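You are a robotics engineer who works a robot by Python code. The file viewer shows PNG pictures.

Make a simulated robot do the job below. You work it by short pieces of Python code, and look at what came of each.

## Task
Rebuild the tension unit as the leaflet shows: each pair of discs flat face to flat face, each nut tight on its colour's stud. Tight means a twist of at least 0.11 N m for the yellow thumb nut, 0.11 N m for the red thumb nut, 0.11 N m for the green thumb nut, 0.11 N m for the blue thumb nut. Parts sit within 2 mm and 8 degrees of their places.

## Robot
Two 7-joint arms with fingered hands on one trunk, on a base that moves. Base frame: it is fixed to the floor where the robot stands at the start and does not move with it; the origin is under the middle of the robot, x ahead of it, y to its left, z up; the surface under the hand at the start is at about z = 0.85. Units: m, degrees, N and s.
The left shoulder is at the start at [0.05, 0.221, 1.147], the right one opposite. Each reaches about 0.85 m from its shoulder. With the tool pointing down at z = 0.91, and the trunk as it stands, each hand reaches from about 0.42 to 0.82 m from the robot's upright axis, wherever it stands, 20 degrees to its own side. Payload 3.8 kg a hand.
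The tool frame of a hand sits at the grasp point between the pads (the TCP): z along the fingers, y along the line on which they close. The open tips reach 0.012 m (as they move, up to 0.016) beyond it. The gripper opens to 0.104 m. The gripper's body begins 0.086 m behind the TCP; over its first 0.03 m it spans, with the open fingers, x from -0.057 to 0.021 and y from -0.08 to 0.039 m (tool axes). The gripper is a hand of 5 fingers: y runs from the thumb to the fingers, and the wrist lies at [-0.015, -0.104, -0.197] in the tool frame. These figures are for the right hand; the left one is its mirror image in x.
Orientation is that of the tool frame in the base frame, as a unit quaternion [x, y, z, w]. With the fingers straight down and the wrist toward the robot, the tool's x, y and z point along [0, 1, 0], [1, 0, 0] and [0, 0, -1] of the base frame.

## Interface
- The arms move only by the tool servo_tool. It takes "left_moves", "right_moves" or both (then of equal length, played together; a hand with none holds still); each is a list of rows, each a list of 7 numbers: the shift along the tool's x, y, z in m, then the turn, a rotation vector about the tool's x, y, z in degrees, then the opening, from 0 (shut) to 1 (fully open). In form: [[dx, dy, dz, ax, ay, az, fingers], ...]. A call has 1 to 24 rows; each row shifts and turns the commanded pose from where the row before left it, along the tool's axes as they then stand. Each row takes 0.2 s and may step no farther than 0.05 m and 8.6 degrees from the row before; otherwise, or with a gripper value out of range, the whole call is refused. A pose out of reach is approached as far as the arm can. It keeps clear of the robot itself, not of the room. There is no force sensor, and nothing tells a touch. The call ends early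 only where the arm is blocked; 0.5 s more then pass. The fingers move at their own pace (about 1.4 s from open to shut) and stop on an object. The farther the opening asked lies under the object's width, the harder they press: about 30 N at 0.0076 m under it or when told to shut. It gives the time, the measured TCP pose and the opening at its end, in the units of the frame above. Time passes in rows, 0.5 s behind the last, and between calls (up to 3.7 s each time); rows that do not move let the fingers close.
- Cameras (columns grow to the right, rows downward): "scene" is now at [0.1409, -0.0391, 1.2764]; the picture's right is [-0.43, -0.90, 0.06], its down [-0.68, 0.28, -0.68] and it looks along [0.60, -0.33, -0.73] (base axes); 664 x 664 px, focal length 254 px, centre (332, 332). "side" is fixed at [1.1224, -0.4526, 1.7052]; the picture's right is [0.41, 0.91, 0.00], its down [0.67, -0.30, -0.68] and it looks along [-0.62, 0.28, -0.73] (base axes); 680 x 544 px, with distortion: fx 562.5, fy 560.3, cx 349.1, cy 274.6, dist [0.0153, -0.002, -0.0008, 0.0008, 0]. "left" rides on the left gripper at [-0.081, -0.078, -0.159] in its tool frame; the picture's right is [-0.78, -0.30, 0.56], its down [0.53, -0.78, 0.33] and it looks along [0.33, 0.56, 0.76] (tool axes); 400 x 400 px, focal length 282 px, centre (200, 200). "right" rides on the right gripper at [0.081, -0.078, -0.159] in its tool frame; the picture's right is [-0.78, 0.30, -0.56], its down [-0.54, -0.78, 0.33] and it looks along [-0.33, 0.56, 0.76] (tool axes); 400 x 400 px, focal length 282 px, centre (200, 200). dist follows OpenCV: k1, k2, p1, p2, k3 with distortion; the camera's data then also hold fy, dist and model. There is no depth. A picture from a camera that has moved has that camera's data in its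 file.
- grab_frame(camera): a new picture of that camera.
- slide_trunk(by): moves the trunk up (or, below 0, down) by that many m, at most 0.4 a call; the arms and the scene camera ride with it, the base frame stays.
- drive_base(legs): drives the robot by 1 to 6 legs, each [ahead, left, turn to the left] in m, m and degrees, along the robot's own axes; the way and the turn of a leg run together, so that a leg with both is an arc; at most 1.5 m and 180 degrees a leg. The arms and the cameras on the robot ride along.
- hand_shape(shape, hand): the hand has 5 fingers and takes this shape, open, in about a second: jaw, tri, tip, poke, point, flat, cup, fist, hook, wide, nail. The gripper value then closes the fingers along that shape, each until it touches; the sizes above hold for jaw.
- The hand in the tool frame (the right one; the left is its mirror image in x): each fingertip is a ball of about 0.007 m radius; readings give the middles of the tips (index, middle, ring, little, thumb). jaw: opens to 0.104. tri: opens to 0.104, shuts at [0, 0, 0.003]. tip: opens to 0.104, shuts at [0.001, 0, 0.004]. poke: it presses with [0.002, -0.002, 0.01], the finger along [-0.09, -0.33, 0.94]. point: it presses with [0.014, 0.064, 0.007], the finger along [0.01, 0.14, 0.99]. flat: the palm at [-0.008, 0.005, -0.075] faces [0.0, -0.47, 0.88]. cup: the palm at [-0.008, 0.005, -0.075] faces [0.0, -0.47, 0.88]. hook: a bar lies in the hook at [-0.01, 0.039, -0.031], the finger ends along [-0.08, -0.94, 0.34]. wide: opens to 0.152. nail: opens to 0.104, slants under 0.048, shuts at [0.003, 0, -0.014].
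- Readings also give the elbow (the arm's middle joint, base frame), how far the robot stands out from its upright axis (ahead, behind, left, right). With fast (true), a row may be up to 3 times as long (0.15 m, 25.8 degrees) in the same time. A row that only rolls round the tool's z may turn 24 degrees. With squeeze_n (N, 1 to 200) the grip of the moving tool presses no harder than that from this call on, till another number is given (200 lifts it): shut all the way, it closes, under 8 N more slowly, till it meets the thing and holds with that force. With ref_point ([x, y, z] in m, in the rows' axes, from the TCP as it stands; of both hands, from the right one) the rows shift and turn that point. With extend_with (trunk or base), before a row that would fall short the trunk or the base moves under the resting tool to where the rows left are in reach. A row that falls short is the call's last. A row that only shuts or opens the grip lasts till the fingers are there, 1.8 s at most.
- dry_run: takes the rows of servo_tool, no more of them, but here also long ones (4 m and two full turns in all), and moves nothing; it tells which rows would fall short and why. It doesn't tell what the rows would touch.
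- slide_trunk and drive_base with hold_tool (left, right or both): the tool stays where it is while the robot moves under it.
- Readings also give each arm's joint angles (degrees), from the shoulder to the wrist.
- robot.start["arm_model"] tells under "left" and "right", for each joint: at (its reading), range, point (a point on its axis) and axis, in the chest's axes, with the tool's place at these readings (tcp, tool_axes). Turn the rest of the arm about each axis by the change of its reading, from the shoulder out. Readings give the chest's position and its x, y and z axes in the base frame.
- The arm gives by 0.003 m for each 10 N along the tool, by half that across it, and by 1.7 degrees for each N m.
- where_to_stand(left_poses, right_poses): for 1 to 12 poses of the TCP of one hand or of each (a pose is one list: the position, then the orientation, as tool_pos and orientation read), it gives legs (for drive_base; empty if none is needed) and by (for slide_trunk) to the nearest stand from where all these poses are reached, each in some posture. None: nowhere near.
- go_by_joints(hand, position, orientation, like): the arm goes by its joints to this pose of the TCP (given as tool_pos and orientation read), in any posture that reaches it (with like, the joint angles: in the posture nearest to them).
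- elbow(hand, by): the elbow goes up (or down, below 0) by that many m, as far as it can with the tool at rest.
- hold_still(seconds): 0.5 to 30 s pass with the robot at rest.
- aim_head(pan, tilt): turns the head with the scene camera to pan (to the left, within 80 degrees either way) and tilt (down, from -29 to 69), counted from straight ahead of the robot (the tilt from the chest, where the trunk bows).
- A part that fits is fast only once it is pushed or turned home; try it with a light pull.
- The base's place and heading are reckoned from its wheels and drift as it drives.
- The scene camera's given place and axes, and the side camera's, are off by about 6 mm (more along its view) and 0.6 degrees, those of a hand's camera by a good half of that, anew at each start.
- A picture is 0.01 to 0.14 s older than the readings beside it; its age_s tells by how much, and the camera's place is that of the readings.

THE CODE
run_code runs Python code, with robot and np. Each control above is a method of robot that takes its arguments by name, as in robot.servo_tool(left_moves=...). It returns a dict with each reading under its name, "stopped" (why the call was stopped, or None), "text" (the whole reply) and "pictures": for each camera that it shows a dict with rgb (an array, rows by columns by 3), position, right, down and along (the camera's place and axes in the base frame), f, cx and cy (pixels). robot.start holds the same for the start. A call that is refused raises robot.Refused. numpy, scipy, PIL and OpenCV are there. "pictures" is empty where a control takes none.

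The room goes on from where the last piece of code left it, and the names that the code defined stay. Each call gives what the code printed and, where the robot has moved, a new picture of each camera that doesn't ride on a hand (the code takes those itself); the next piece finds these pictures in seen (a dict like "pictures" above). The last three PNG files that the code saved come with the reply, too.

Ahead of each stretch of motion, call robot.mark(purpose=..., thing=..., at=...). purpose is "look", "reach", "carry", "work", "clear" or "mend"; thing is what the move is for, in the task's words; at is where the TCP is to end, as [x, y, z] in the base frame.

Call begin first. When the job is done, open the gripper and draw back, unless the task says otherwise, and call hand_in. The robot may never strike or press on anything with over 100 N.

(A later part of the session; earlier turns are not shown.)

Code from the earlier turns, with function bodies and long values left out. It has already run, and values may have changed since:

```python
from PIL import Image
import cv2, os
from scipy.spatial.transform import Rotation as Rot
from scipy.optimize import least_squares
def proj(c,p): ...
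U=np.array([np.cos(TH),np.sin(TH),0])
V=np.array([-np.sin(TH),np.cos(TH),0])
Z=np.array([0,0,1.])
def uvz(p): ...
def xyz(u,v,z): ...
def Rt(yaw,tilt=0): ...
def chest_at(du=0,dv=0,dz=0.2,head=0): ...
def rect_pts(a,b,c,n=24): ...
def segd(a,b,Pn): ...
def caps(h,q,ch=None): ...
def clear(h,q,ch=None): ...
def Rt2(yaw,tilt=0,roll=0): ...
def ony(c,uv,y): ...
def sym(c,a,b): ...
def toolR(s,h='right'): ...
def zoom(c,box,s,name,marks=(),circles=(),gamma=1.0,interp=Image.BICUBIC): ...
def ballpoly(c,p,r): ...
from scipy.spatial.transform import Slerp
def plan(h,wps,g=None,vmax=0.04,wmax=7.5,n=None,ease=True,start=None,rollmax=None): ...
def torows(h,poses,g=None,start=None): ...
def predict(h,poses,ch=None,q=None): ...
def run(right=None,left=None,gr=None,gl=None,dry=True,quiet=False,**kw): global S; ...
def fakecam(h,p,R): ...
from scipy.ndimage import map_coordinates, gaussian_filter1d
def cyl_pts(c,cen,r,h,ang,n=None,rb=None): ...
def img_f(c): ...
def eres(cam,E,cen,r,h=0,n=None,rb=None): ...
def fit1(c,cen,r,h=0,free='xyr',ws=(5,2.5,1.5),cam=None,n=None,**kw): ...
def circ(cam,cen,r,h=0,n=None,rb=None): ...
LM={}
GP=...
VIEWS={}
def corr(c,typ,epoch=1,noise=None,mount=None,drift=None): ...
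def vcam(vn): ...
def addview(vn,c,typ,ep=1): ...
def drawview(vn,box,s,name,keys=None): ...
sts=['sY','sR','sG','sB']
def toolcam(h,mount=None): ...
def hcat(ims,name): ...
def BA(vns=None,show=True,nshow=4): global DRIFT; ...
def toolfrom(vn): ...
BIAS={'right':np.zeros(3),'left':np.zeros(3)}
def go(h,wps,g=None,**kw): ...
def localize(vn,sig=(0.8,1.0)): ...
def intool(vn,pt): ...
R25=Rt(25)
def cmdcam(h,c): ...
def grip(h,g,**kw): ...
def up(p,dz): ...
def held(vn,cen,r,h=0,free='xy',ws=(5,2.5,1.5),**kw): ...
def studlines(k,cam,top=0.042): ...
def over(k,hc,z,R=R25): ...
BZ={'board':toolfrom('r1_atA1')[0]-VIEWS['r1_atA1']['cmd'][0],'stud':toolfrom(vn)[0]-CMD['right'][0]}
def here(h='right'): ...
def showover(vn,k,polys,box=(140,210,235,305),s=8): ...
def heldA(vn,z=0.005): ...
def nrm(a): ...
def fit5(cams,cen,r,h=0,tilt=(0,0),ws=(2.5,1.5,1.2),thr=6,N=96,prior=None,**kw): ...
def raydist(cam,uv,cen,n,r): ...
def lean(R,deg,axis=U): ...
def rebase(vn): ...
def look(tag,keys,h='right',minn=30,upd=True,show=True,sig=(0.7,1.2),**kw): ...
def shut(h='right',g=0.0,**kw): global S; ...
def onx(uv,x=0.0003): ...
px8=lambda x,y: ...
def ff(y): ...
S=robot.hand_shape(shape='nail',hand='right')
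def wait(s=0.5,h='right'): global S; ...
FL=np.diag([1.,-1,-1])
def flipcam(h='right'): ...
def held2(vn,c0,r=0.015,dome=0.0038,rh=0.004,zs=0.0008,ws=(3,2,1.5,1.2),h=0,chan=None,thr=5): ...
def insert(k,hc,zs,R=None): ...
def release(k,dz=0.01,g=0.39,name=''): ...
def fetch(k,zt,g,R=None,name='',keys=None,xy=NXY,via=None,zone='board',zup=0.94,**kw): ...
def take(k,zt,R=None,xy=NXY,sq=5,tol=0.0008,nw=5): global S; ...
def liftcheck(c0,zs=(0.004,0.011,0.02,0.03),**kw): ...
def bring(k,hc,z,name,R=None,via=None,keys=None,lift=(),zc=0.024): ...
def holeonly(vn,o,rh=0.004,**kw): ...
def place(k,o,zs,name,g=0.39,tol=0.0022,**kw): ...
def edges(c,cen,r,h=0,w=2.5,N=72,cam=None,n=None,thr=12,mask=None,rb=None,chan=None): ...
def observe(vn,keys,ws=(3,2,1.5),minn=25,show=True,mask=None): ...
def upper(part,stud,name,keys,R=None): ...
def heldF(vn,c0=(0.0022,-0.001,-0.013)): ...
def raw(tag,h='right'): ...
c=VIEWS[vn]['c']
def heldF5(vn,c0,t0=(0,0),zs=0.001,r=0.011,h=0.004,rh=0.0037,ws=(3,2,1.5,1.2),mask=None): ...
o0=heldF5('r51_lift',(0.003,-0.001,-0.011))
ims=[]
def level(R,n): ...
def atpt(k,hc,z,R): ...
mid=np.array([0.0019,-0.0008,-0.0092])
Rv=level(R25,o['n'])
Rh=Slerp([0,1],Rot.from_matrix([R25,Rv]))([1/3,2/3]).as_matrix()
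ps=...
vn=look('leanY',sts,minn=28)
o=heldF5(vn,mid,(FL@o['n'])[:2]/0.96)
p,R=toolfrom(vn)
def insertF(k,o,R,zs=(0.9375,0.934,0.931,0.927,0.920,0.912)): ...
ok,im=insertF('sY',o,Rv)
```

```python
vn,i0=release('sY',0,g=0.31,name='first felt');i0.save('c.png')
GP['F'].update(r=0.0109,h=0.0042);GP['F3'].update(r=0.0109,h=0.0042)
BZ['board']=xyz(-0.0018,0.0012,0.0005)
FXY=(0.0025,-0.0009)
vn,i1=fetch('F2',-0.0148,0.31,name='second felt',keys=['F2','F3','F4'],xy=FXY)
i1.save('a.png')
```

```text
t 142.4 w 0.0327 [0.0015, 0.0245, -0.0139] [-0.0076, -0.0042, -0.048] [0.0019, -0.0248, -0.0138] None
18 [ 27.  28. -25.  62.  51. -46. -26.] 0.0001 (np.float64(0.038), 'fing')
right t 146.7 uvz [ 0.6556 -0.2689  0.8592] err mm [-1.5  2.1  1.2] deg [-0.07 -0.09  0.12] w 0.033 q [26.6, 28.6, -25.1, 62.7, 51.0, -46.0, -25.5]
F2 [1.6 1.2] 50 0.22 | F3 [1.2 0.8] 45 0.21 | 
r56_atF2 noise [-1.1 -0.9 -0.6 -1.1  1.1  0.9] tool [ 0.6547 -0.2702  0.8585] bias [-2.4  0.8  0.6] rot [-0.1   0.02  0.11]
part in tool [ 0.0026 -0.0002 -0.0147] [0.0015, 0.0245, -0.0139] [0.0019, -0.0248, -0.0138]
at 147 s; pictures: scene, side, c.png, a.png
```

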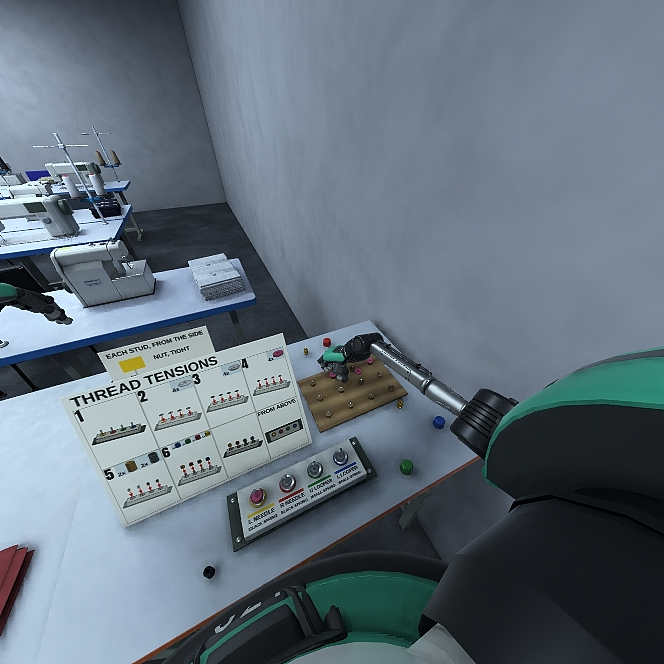

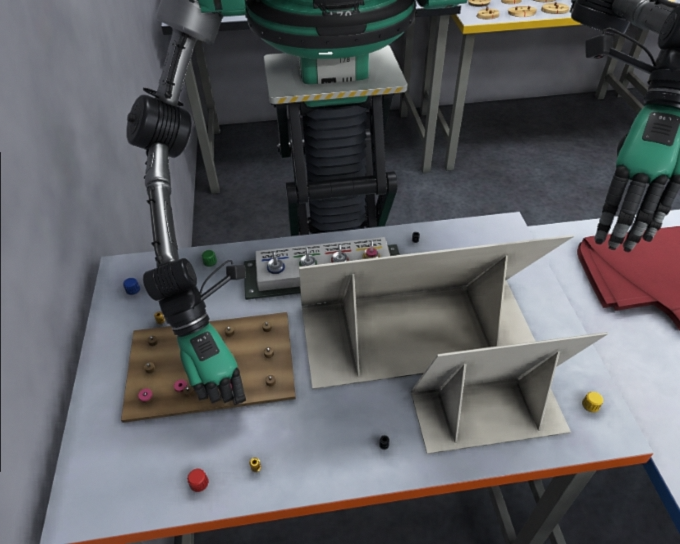

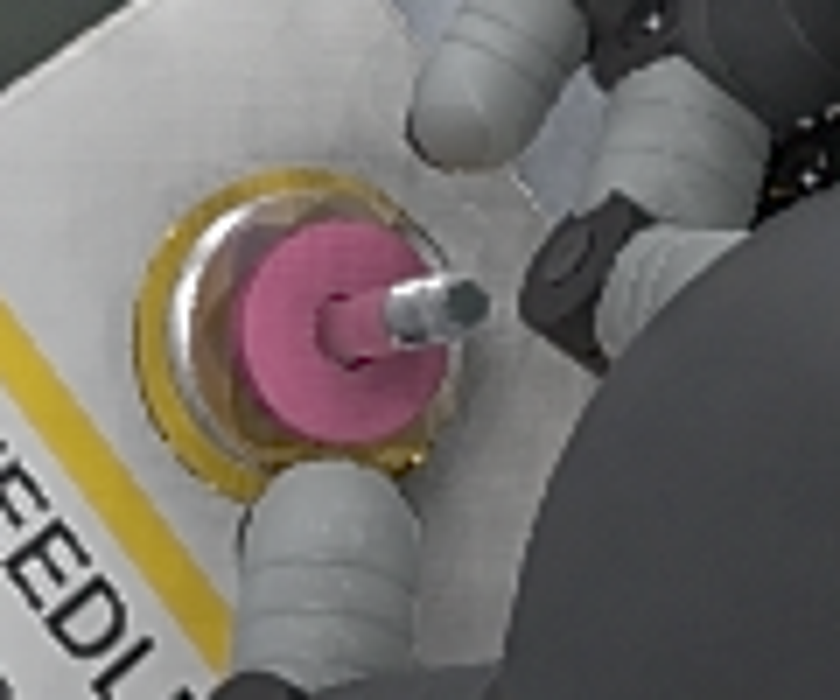

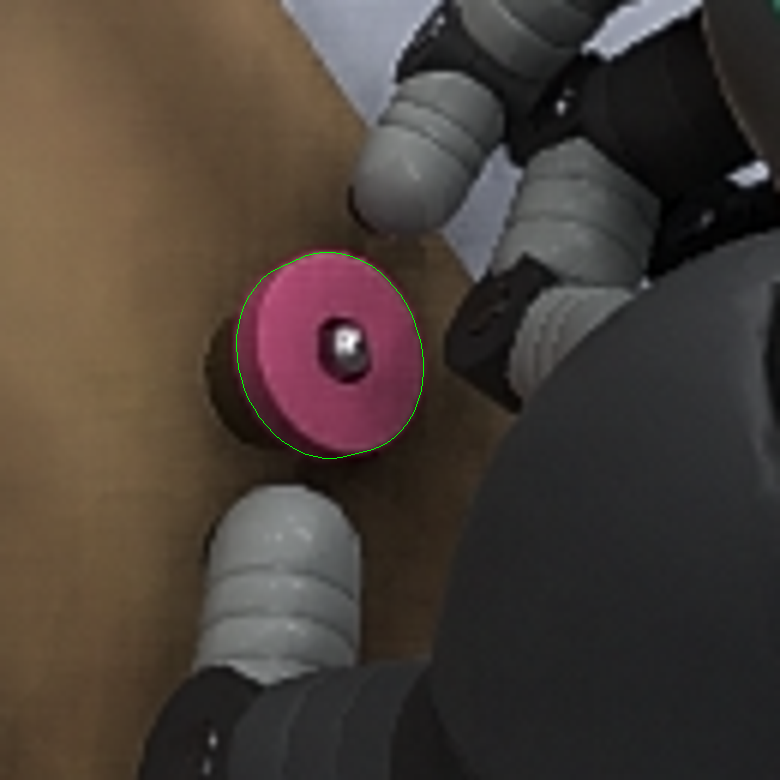

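```python
i2=take('F2',-0.0148,xy=FXY,sq=4,tol=0.001);i2.save('b.png')
vn=raw('shut');o=heldF5(vn,(0.0025,-0.001,-0.0127))
assert 0.012<S['right_gripper_width']<0.024 and abs(o['n'][2])>0.96
BZ['stud']=xyz(-0.0016,0.0008,0.0005)
vn=bring('sR',o['mid'],0.927,'second felt onto the red stud',lift=(0.004,0.011,0.022),via=[(xyz(0.58,-0.245,0.915),R25),(xyz(0.495,-0.20,0.938),R25),(xyz(0.43,-0.135,0.951),R25)])
def checkF(vn,k,o):
    o=heldF5(vn,o['mid'],(FL@o['n'])[:2]/abs(o['n'][2]));p,R=toolfrom(vn)
    print('felt - stud',uvz(p+R@o['mid']-LM[k]['c']),'normal',uvz(R@o['n']),S['right_fingertips'][0],S['right_fingertips'][4]);showover(vn,k,o['polys'],box=(145,205,240,300));return o
o=checkF(vn,'sR',o)
```

```text
t 148.4 w 0.0147 [0.0033, 0.014, -0.0133] [0.0041, -0.0168, -0.015] None
mid [ 0.0038 -0.0002 -0.0125] n [ 0.0148  0.0321 -0.9994] tilt 2.0 inl 100 136
17 [ -9.  26. -37. 126.   1. -67.  22.] 0.0001 (np.float64(0.042), 'fing')
right t 152.1 uvz [ 0.4048 -0.0433  0.9259] err mm [-3.4 -0.1 -0.6] deg [-0.09  0.07  0.12] w 0.0146 q [-9.5, 25.4, -37.3, 125.8, 0.6, -67.2, 21.8]
sY [-2.4 -0.4] 57 0.23 | sR [-2.7  0.2] 52 0.24 | sB [-3.1  1.4] 30 0.17 | 
r58_oversR noise [ 1.5 -0.3  1.7 -1.3 -0.3  2.1] tool [ 0.4065 -0.0431  0.9277] bias [-1.7  0.1  1.2] rot [-0.12  0.02  0.18]
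stud in tool [0.0044 0.0003 0.0382]
mid [ 0.0034 -0.0001 -0.0117] n [ 0.0126  0.0232 -0.9997] tilt 1.5 inl 127 148
felt - stud [ 0.0001 -0.001   0.0498] normal [0.0154 0.0233 0.9996] [0.0033, 0.014, -0.0133] [0.0028, -0.0171, -0.0145]
at 152 s; pictures: scene, side, b.png, a.png
```

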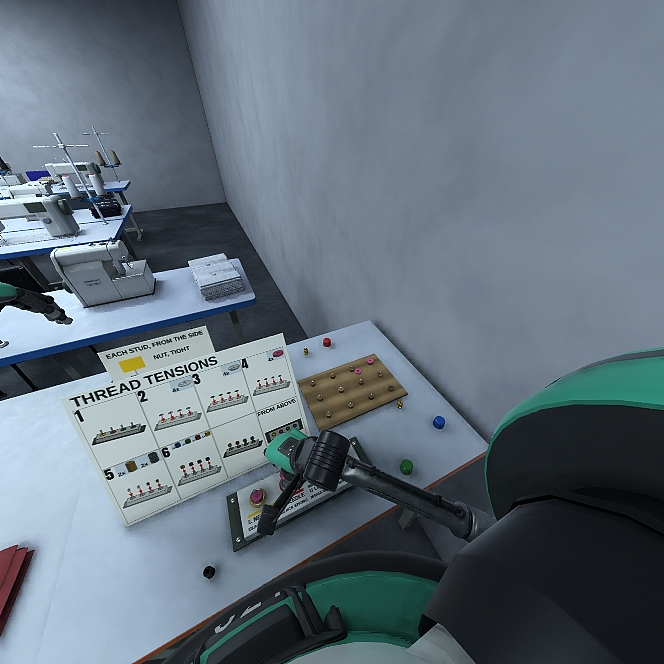

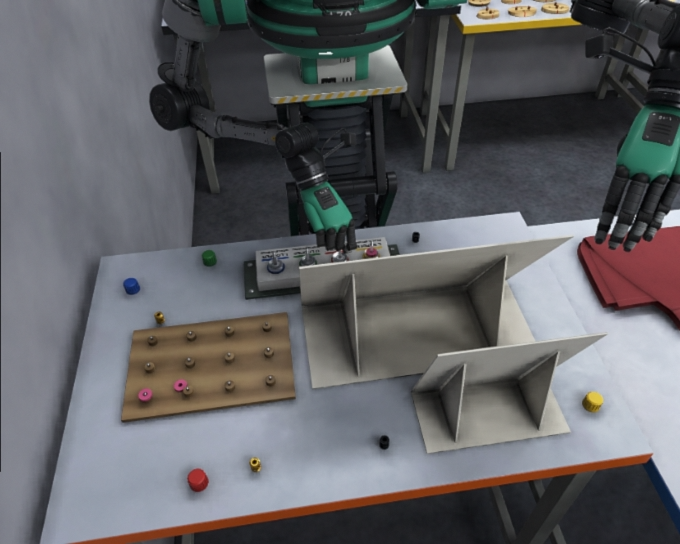

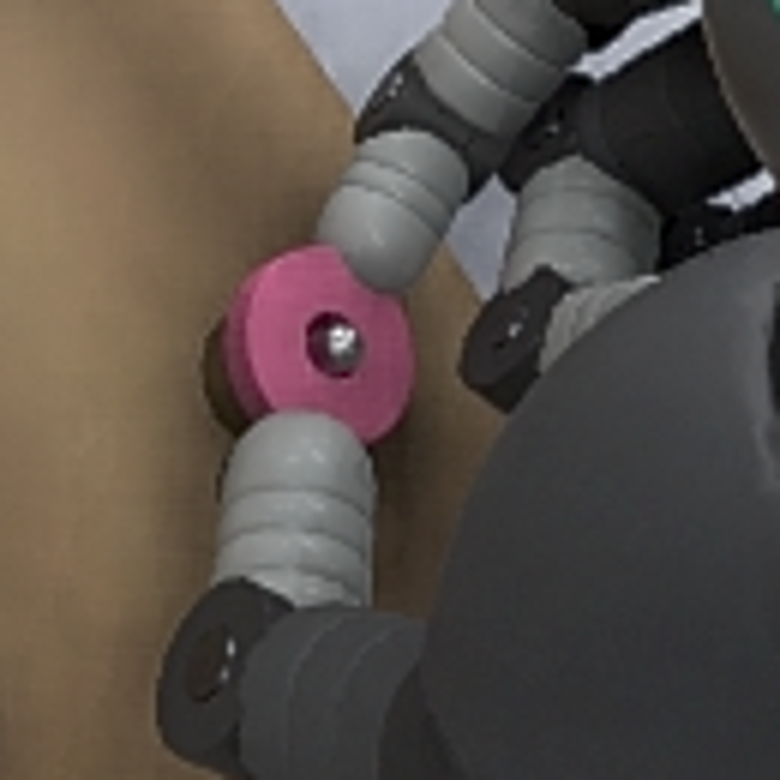

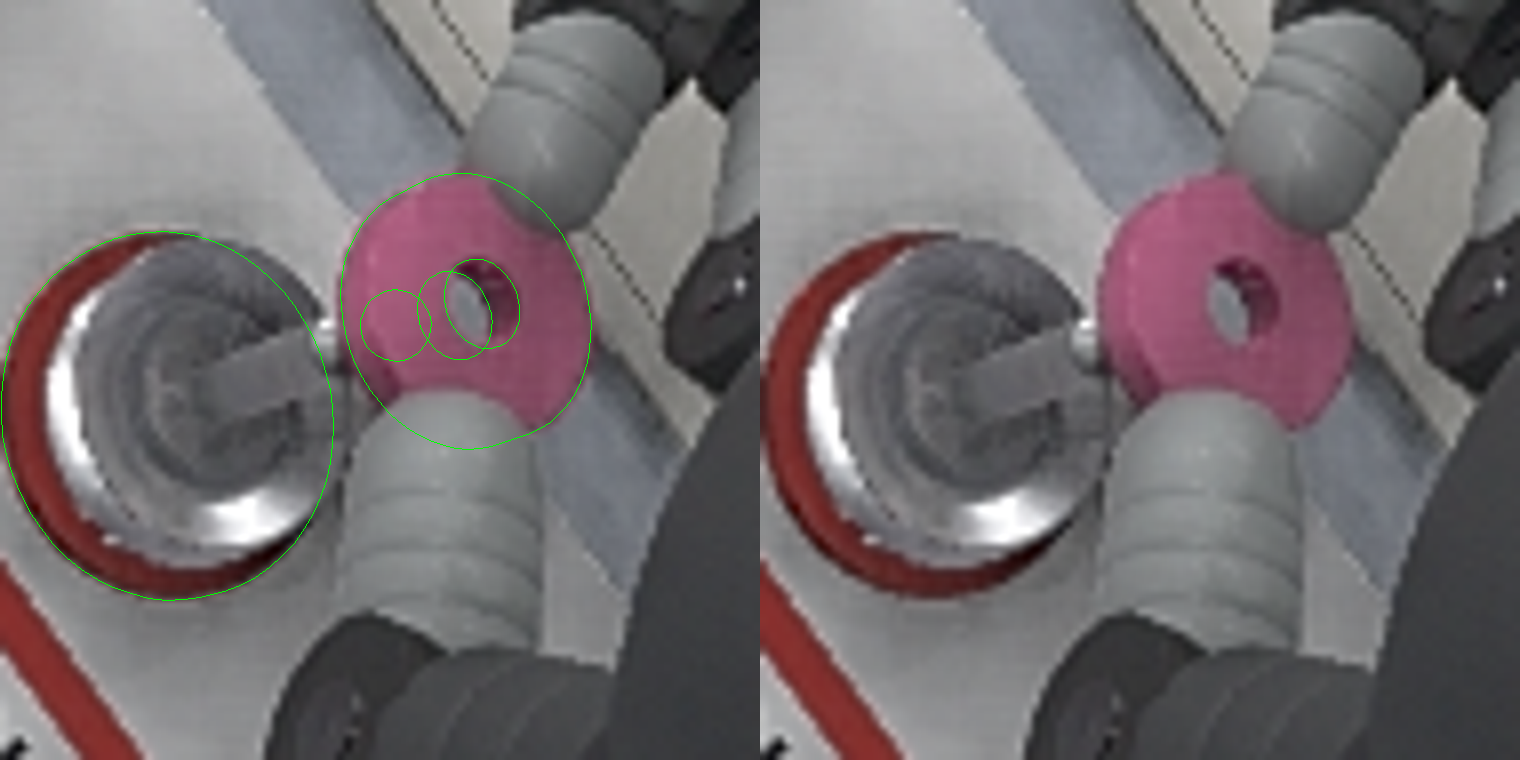

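```python
ZT=0.888;RES=0.0004;U0,U1,V0,V1=0.335,0.395,-0.215,0.07
gu=np.arange(U0,U1,RES);gv=np.arange(V0,V1,RES)
def ortho(vn,z=None,cam=None):
    z=ZT if z is None else z;cam=cam or vcam(vn)
    uu,vv=np.meshgrid(gu,gv,indexing='ij');Pw=uu.reshape(-1,1)*U+vv.reshape(-1,1)*V+z*Z
    px=proj(cam,Pw);im=img_f(VIEWS[vn]['c']);H,W=im.shape[:2]
    ok=((px[:,0]>2)&(px[:,0]<W-2)&(px[:,1]>2)&(px[:,1]<H-2)).reshape(uu.shape)
    mx=(px[:,0]-0.5).reshape(uu.shape).astype(np.float32);my=(px[:,1]-0.5).reshape(uu.shape).astype(np.float32)
    return cv2.remap(im,mx,my,cv2.INTER_CUBIC),ok
refs=['r3_overY','r8_oversR','r27_oversG','r31_oversB']
os_=[ortho(v) for v in refs]
Image.fromarray(np.clip(np.concatenate([(o_*k[...,None])[::-1,::-1] for o_,k in os_],0),0,255).astype(np.uint8)).resize((len(gv)*2,len(gu)*8)).save('a.png')
```

```text
at 152 s; pictures: a.png
```

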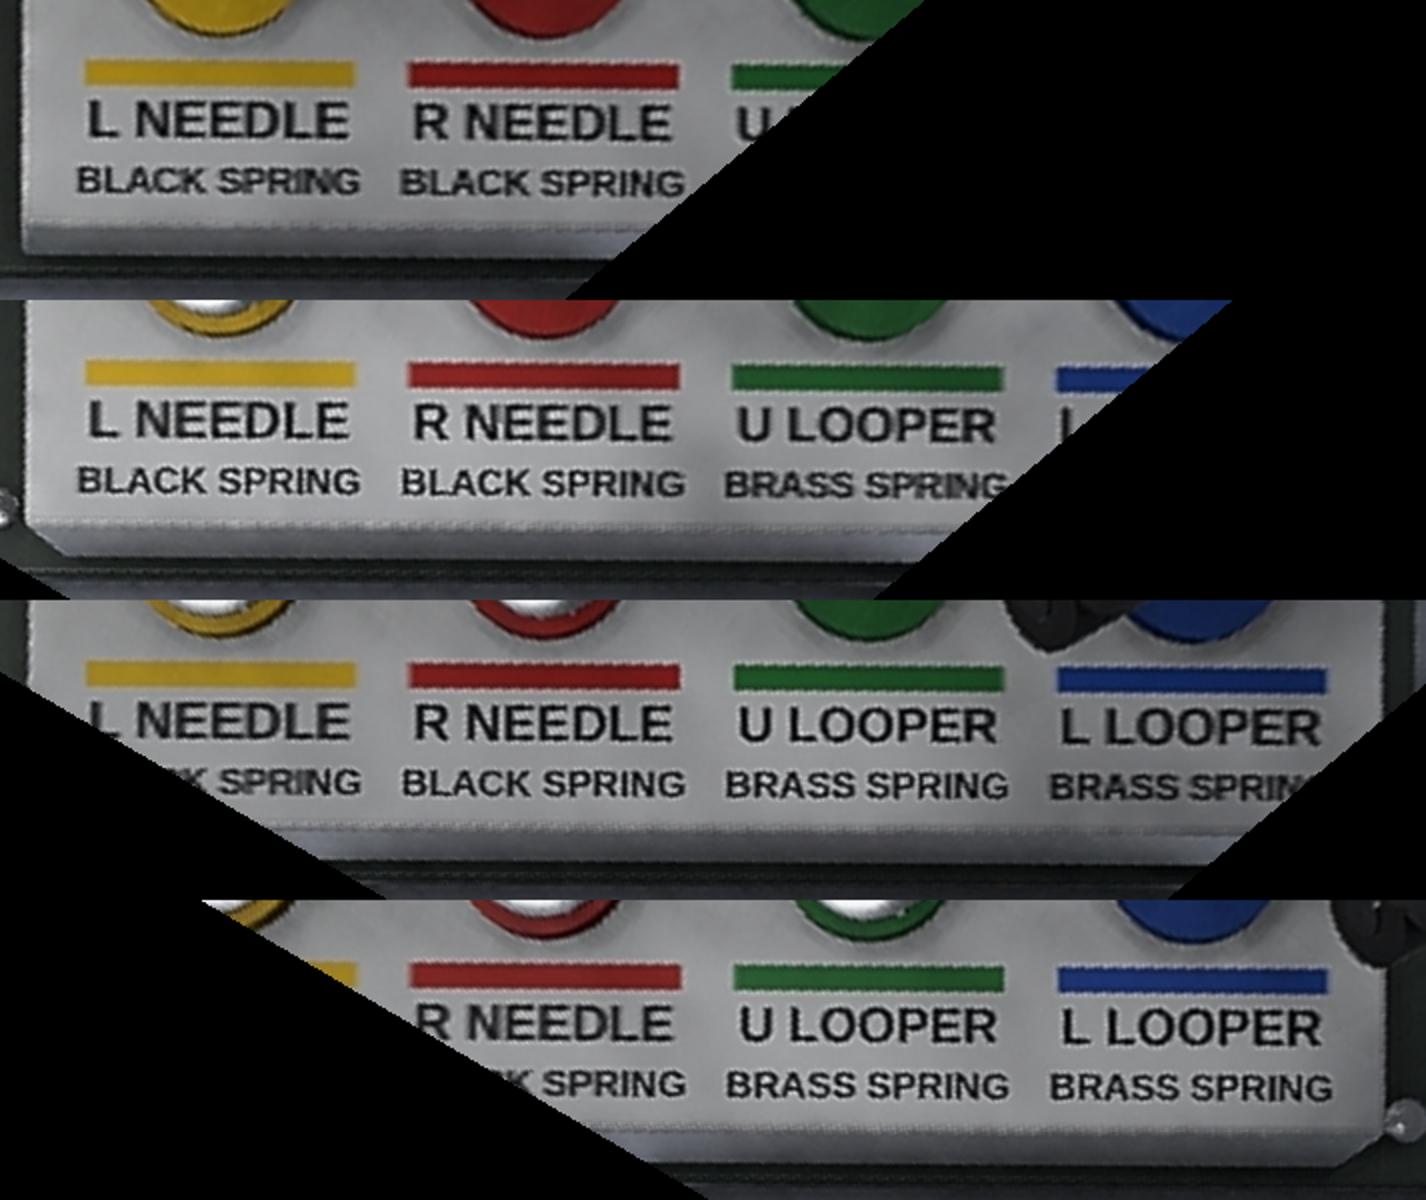

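```python
def gray(a): 
    g=a.astype(np.float32).min(-1);return cv2.GaussianBlur(g,(0,0),1.2)
def match(ref,okr,img,oki,pu=(0.3535,0.3845),pw=0.022,step=0.016,srch=12,minc=0.8):
    i0,i1=[int((x-U0)/RES) for x in pu];w=int(pw/RES);out=[]
    for v in np.arange(-0.197,0.055-pw+0.004,step):
        j0=int((v-V0)/RES);j1=j0+w
        if not okr[i0:i1,j0:j1].all() or not oki[i0:i1,j0:j1].all(): continue
        r=cv2.matchTemplate(img[i0-srch:i1+srch,j0-srch:j1+srch],ref[i0:i1,j0:j1],cv2.TM_CCOEFF_NORMED)
        a,b=np.unravel_index(r.argmax(),r.shape)
        if r[a,b]<minc or a in(0,2*srch) or b in(0,2*srch): continue
        da=0.5*(r[a-1,b]-r[a+1,b])/(r[a-1,b]-2*r[a,b]+r[a+1,b]);db=0.5*(r[a,b-1]-r[a,b+1])/(r[a,b-1]-2*r[a,b]+r[a,b+1])
        out.append((U0+RES*(i0+i1-1)/2,V0+RES*(j0+j1-1)/2,(a+da-srch)*RES,(b+db-srch)*RES,r[a,b]))
    return np.array(out).reshape(-1,5)
for z in (0.888,0.8875,0.887,0.8865):
    os_=[ortho(v,z) for v in refs];g=[gray(a) for a,_ in os_]
    print(z,[(match(g[i],os_[i][1],g[i+1],os_[i+1][1])[:,2:4].mean(0)*1e3).round(2) for i in range(3)])
```

```text
0.888 [array([-0.03, -0.06]), array([-0.06, -0.15]), array([-0.01, -0.14])]
0.8875 [array([-0.03,  0.08]), array([-0.06, -0.01]), array([-0.01,  0.02])]
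0.887 [array([-0.01,  0.22]), array([-0.05,  0.14]), array([-0.01,  0.18])]
0.8865 [array([-0.  ,  0.37]), array([-0.04,  0.29]), array([-0.  ,  0.35])]
at 152 s; pictures: none, as the robot has not moved
```

```python
ZT=0.8876
os_=[ortho(v) for v in refs];W_=[]
for (a,ok),vc in zip(os_,[0.026,-0.039,-0.104,-0.169]):
    w=cv2.erode(ok.astype(np.uint8),np.ones((5,5)),borderValue=1).astype(float)*np.exp(-((gv-vc-0.02)/0.05)**2)[None,:];W_.append(w+1e-12)
REF=sum(gray(a)*w for (a,_),w in zip(os_,W_))/sum(W_);REFOK=sum(W_)>1e-6
def labels(vn):
    v=VIEWS[vn];cam=vcam(vn);a,ok=ortho(vn);m=match(REF,REFOK,gray(a),ok)
    v['pts']=[(xyz(u,vv,ZT),proj(cam,xyz(u+du,vv+dv,ZT))) for u,vv,du,dv,_ in m];return len(m)
def localize(vn,sig=(0.8,1.0)):
    v=VIEWS[vn];pts=v.get('pts',[]);we=0.5 if len(pts)>=4 else 1.0
    def f(x):
        cam=corr(v['c'],v['typ'],v['ep'],x);out=[x/np.repeat(sig,3)]
        for k,E in v['obs'].items():
            g=GP[LM[k]['g']];e=eres(cam,E,LM[k]['c'],g['r'],g['h']);out.append(we*(e-0.7*e.mean())/(0.2*np.sqrt(len(e)/12)))
        if pts: out.append(((proj(cam,np.array([p for p,_ in pts]))-np.array([u for _,u in pts]))/0.15).ravel())
        return np.concatenate(out)
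    s=least_squares(f,np.zeros(6),loss='soft_l1',f_scale=1.5);v['noise']=s.x
    if pts: v['prms']=float(np.sqrt((s.fun[-2*len(pts):]**2).mean())*0.15)
def ringfilter(vn):
    """keep only ring edge points that have the ring's colour just inside"""
    v=VIEWS[vn];im=img_f(v['c'])
    for k in list(v['obs']):
        if k not in sts: continue
        E=v['obs'][k];q=E[:,1:3]-1.8*E[:,3:5]
        col=np.stack([map_coordinates(im[...,i],[q[:,1]-0.5,q[:,0]-0.5],order=1) for i in range(3)],1)
        sat=(col.max(1)-col.min(1))/(col.max(1)+5);E=E[sat>0.33]
        if len(E)>=15: v['obs'][k]=E
        else: del v['obs'][k]
def locate(vn,keys,minn=28,show=True,sig=(0.7,1.2),**kw):
    v=VIEWS[vn];v['obs']={};n=0
    if any(k in sts for k in keys):
        n=labels(vn)
        if n>=2: localize(vn,sig);n=labels(vn)
        if n<2: v['pts']=[]
    observe(vn,keys,minn=minn,show=show,**(dict(ws=(1.5,1.2)) if n>=3 else {}),**kw);ringfilter(vn);localize(vn,sig)
    p,R=toolfrom(vn);cp,cR=v['cmd']
    if show: print(vn,'labels',n,round(v.get('prms',0),2),'noise',v['noise'].round(1),'tool',uvz(p),'bias',(uvz(p-cp)*1e3).round(1),'rot',Rot.from_matrix(R@cR.T).as_rotvec(degrees=True).round(2))
    return p-cp
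def look(tag,keys,h='right',upd=True,**kw):
    vn=raw(tag,h);b=locate(vn,keys,**kw)
    if upd: BIAS[h]=b
    return vn
BIAS['right']=locate(vn,sts);print('stud in tool',intool(vn,LM['sR']['c']))
o['mid']=np.array([0.0037,-0.0004,-0.0123])
ok,im=insertF('sR',o,R25);im.save('a.png');print(ok)
```

```text
Traceback (most recent call last):
  File "code78", line 44, in <module>
    BIAS['right']=locate(vn,sts);print('stud in tool',intool(vn,LM['sR']['c']))
                  ~~~~~~^^^^^^^^
  File "code78", line 33, in locate
    n=labels(vn)
  File "code78", line 8, in labels
    v=VIEWS[vn];cam=vcam(vn);a,ok=ortho(vn);m=match(REF,REFOK,gray(a),ok)
                                              ~~~~~^^^^^^^^^^^^^^^^^^^^^^
  File "code77", line 9, in match
    r=cv2.matchTemplate(img[i0-srch:i1+srch,j0-srch:j1+srch],ref[i0:i1,j0:j1],cv2.TM_CCOEFF_NORMED)
cv2.error: OpenCV(4.12.0) /io/opencv/modules/imgproc/src/templmatch.cpp:1168: error: (-215:Assertion failed) (depth == CV_8U || depth == CV_32F) && type == _templ.type() && _img.dims() <= 2 in function 'matchTemplate'
at 152 s; pictures: none, as the robot has not moved
```

```python
REF=REF.astype(np.float32)
BIAS['right']=locate(vn,sts);sit=intool(vn,LM['sR']['c']);print('stud in tool',sit)
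assert np.linalg.norm(sit[:2]-[0.0044,0.0003])<0.0012
o['mid']=np.array([0.0037,-0.0004,-0.0123])
ok,im=insertF('sR',o,R25);im.save('a.png');print(ok)
```

```text
sY [ 0.1 -0.1] 53 0.21 | sR [-0.1  0. ] 52 0.19 | sB [-0.2  0.2] 33 0.21 | 
r58_oversR labels 10 0.03 noise [ 1.6 -0.3  1.7 -0.9 -0.7  1. ] tool [ 0.4065 -0.0432  0.9278] bias [-1.7  0.1  1.3] rot [-0.1  -0.    0.11]
stud in tool [0.0045 0.0002 0.0382]
right t 153.8 uvz [ 0.4076 -0.0411  0.9007] err mm [-0.9  1.3  2.3] deg [0.   0.   0.12] w 0.0146 q [-10.1, 24.9, -38.0, 121.2, -0.7, -62.4, 22.2]
mid [ 0.0034 -0.0004 -0.0118] n [-0.011   0.0367 -0.9993] tilt 2.2 inl 77 98
felt - stud [0.0008 0.0002 0.0215] dw 0.0
True
at 154 s; pictures: scene, side, a.png
```

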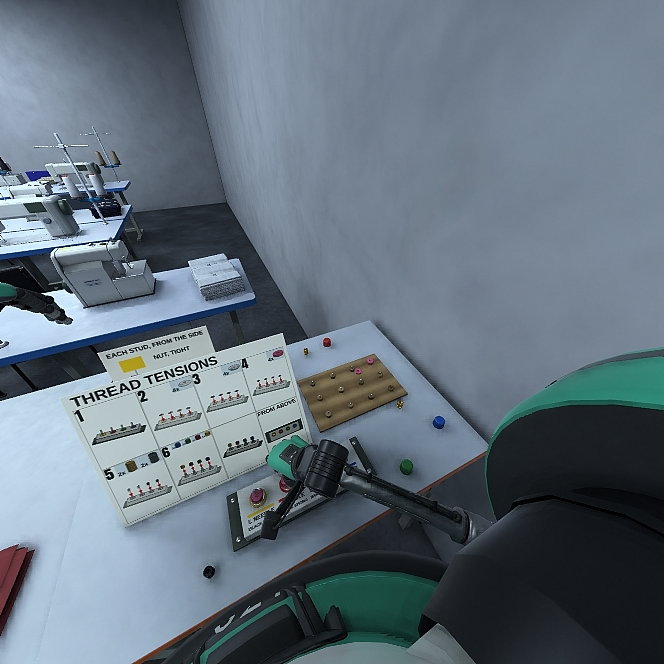

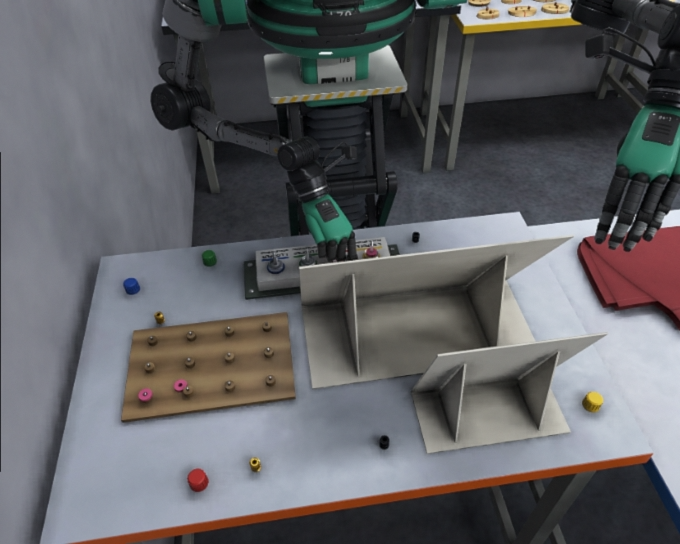

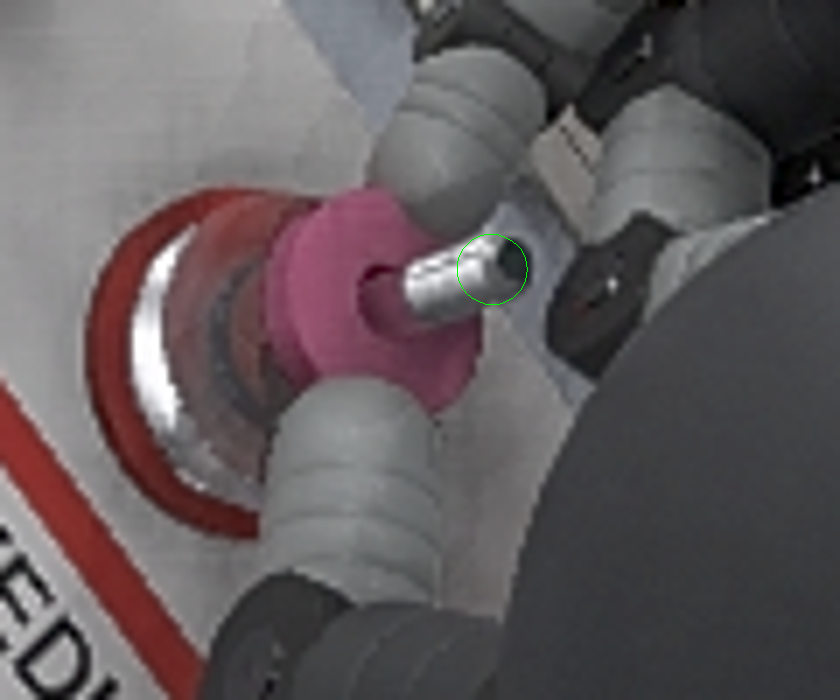

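```python
vn,i0=release('sR',0,g=0.31,name='second felt')
tc=toolcam('right')
v='r56_atF2'
im=zoom(VIEWS[v]['c'],(150,150,330,370),5,'b.png',gamma=0.55)
i0.save('a.png')
p6=lambda x,y:(150+x/6,185+y/6)
print('middle PIP',onx(p6(575,110),-0.009),'mid phal',onx(p6(580,205),-0.009),'DIP',onx(p6(510,335),-0.009),'ring PIP',onx(p6(720,220),-0.026))
print('index DIP',onx(p6(465,75),0.002),'tip',onx(p6(405,185),0.002))
print('thumb tip',onx(p6(285,555),0.002),'IP',onx(p6(265,735),0.002))
```

```text
t 155.3 w 0.0324 [0.0025, 0.0227, -0.0146] [-0.008, -0.0039, -0.0479] [0.001, -0.0247, -0.0144] None
middle PIP [-0.009   0.0352 -0.0284] mid phal [-0.009   0.0198 -0.034 ] DIP [-0.009   0.005  -0.0275] ring PIP [-0.026   0.0275 -0.0367]
index DIP [ 0.002   0.0361 -0.0208] tip [ 0.002   0.0221 -0.0153]
thumb tip [ 0.002  -0.0238 -0.0157] IP [ 0.002  -0.0423 -0.0227]
at 155 s; pictures: scene, side, b.png, a.png
```

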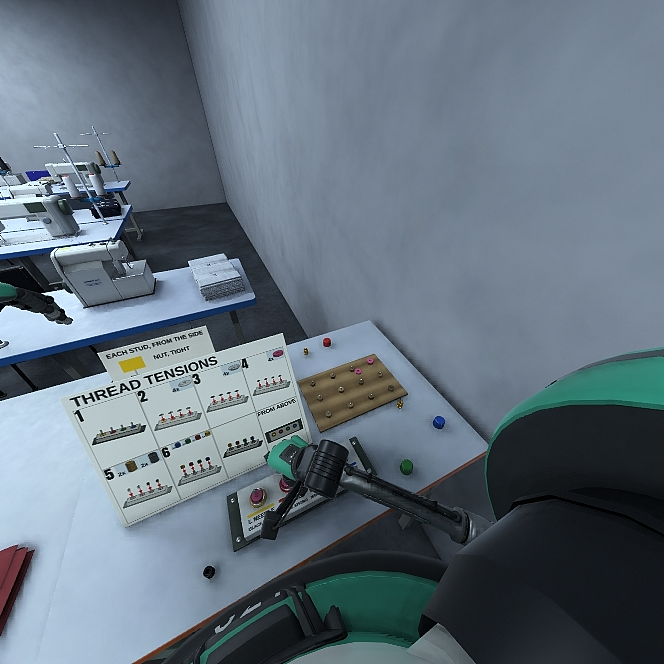

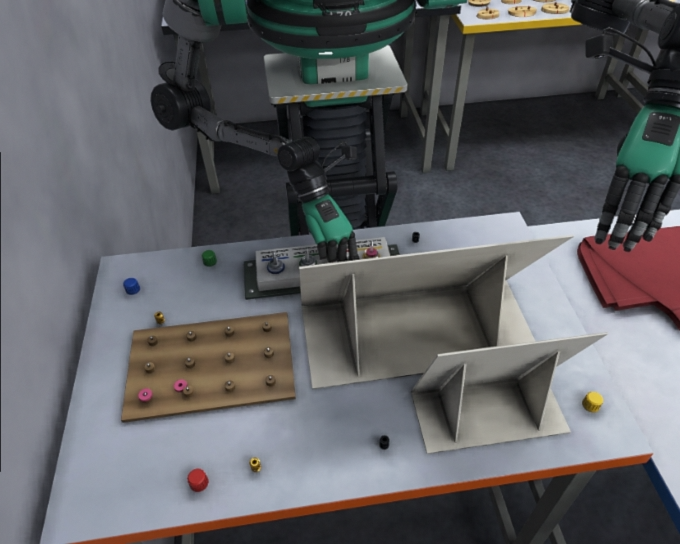

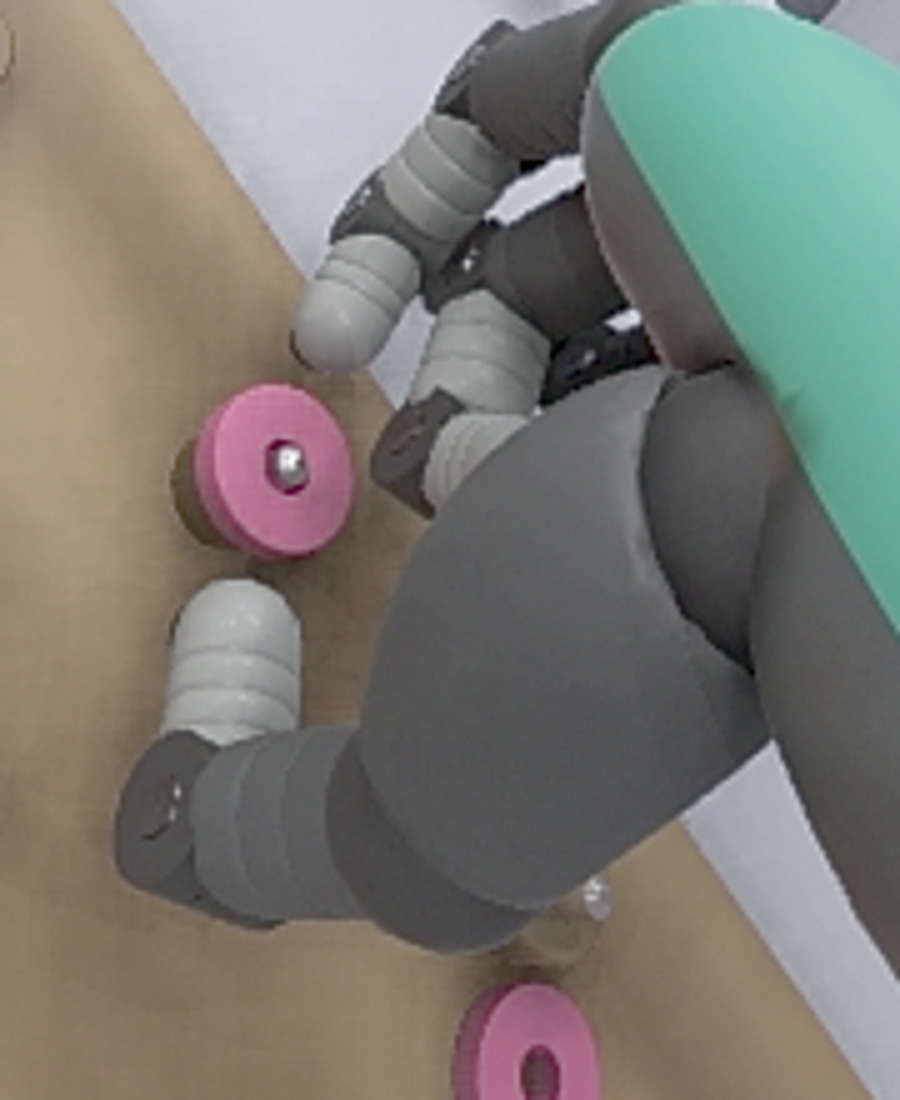

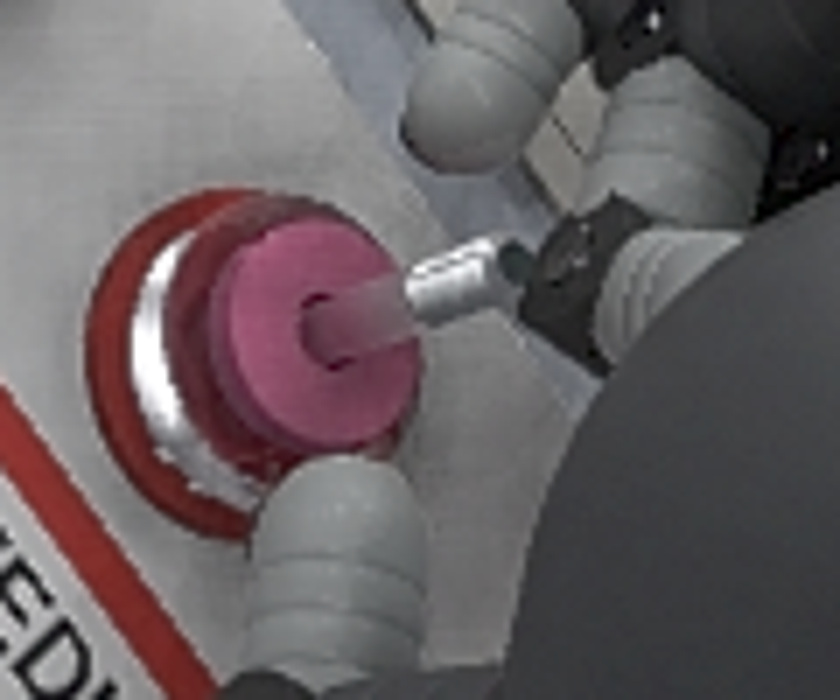

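```python
BZ['board']=xyz(-0.002,0.0012,0.0005)
vn,i1=fetch('F4',-0.0148,0.31,name='third felt',keys=['F4','F3'],xy=FXY)
pt=intool(vn,LM['F4']['c']);assert np.linalg.norm(pt-[*FXY,-0.0148])<0.003
i2=take('F4',-0.0148,xy=FXY,sq=4,tol=0.001);hcat([i1,i2],'b.png')
vn=raw('shut');o=heldF5(vn,(0.0028,-0.001,-0.0127))
assert 0.012<S['right_gripper_width']<0.024 and abs(o['n'][2])>0.96
BZ['stud']=xyz(-0.0013,0.001,0.0008)
vn=bring('sG',o['mid'],0.927,'third felt onto the green stud',lift=(0.004,0.011,0.022),via=[(xyz(0.59,-0.345,0.915),R25),(xyz(0.48,-0.22,0.942),R25)])
o=checkF(vn,'sG',o)
```

```text
19 [ 36.  34. -21.  38.  72. -48. -56.] 0.0001 (np.float64(0.038), 'fing')
right t 159.6 uvz [ 0.6557 -0.4107  0.8587] err mm [-0.4  0.5  0.7] deg [ 0.09 -0.07  0.12] w 0.0324 q [35.3, 33.7, -19.8, 39.6, 71.3, -48.2, -55.4]
F4 [0.6 0.8] 56 0.21 | F3 [0.8 0.7] 48 0.2 | 
r61_atF4 labels 0 0 noise [-1.  -0.4  0.5 -0.6  0.5  0.5] tool [ 0.6548 -0.4115  0.8592] bias [-1.3 -0.3  1.2] rot [ 0.01 -0.01  0.09]
part in tool [ 0.0041 -0.0009 -0.0141] [0.0025, 0.0227, -0.0146] [0.001, -0.0247, -0.0144]
settle [-0.696   1.4574 -0.7188]
t 161.7 w 0.0143 [0.0031, 0.0145, -0.0136] [0.0016, -0.0174, -0.0154] None
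mid [ 0.0024 -0.0002 -0.0129] n [ 0.0225  0.0138 -0.9997] tilt 1.5 inl 108 137
18 [-14.  37. -29. 129.  10. -61.  21.] 0.0001 (np.float64(0.041), 'fing')
right t 165.6 uvz [ 0.4042 -0.1055  0.924 ] err mm [-2.7  1.5 -2.2] deg [-0.09  0.07  0.12] w 0.0139 q [-14.6, 35.7, -29.0, 129.5, 9.6, -61.8, 20.5]
sY [ 0. -0.] 48 0.19 | sR [-0.1  0.1] 53 0.19 | sG [ 0.1 -0.1] 56 0.17 | 
r63_oversG labels 12 0.03 noise [ 1.2  0.1  4.4 -0.5 -0.5  0.6] tool [ 0.4054 -0.105   0.9284] bias [-1.5  2.   2.2] rot [-0.07  0.01  0.09]
stud in tool [ 0.0015 -0.0004  0.0389]
mid [ 0.0023  0.     -0.012 ] n [ 0.0238  0.0453 -0.9987] tilt 2.9 inl 127 146
felt - stud [0.0001 0.0009 0.0509] normal [0.0308 0.0419 0.9986] [0.0031, 0.0145, -0.0136] [0.0016, -0.0174, -0.0154]
at 166 s; pictures: scene, side, b.png, a.png
```

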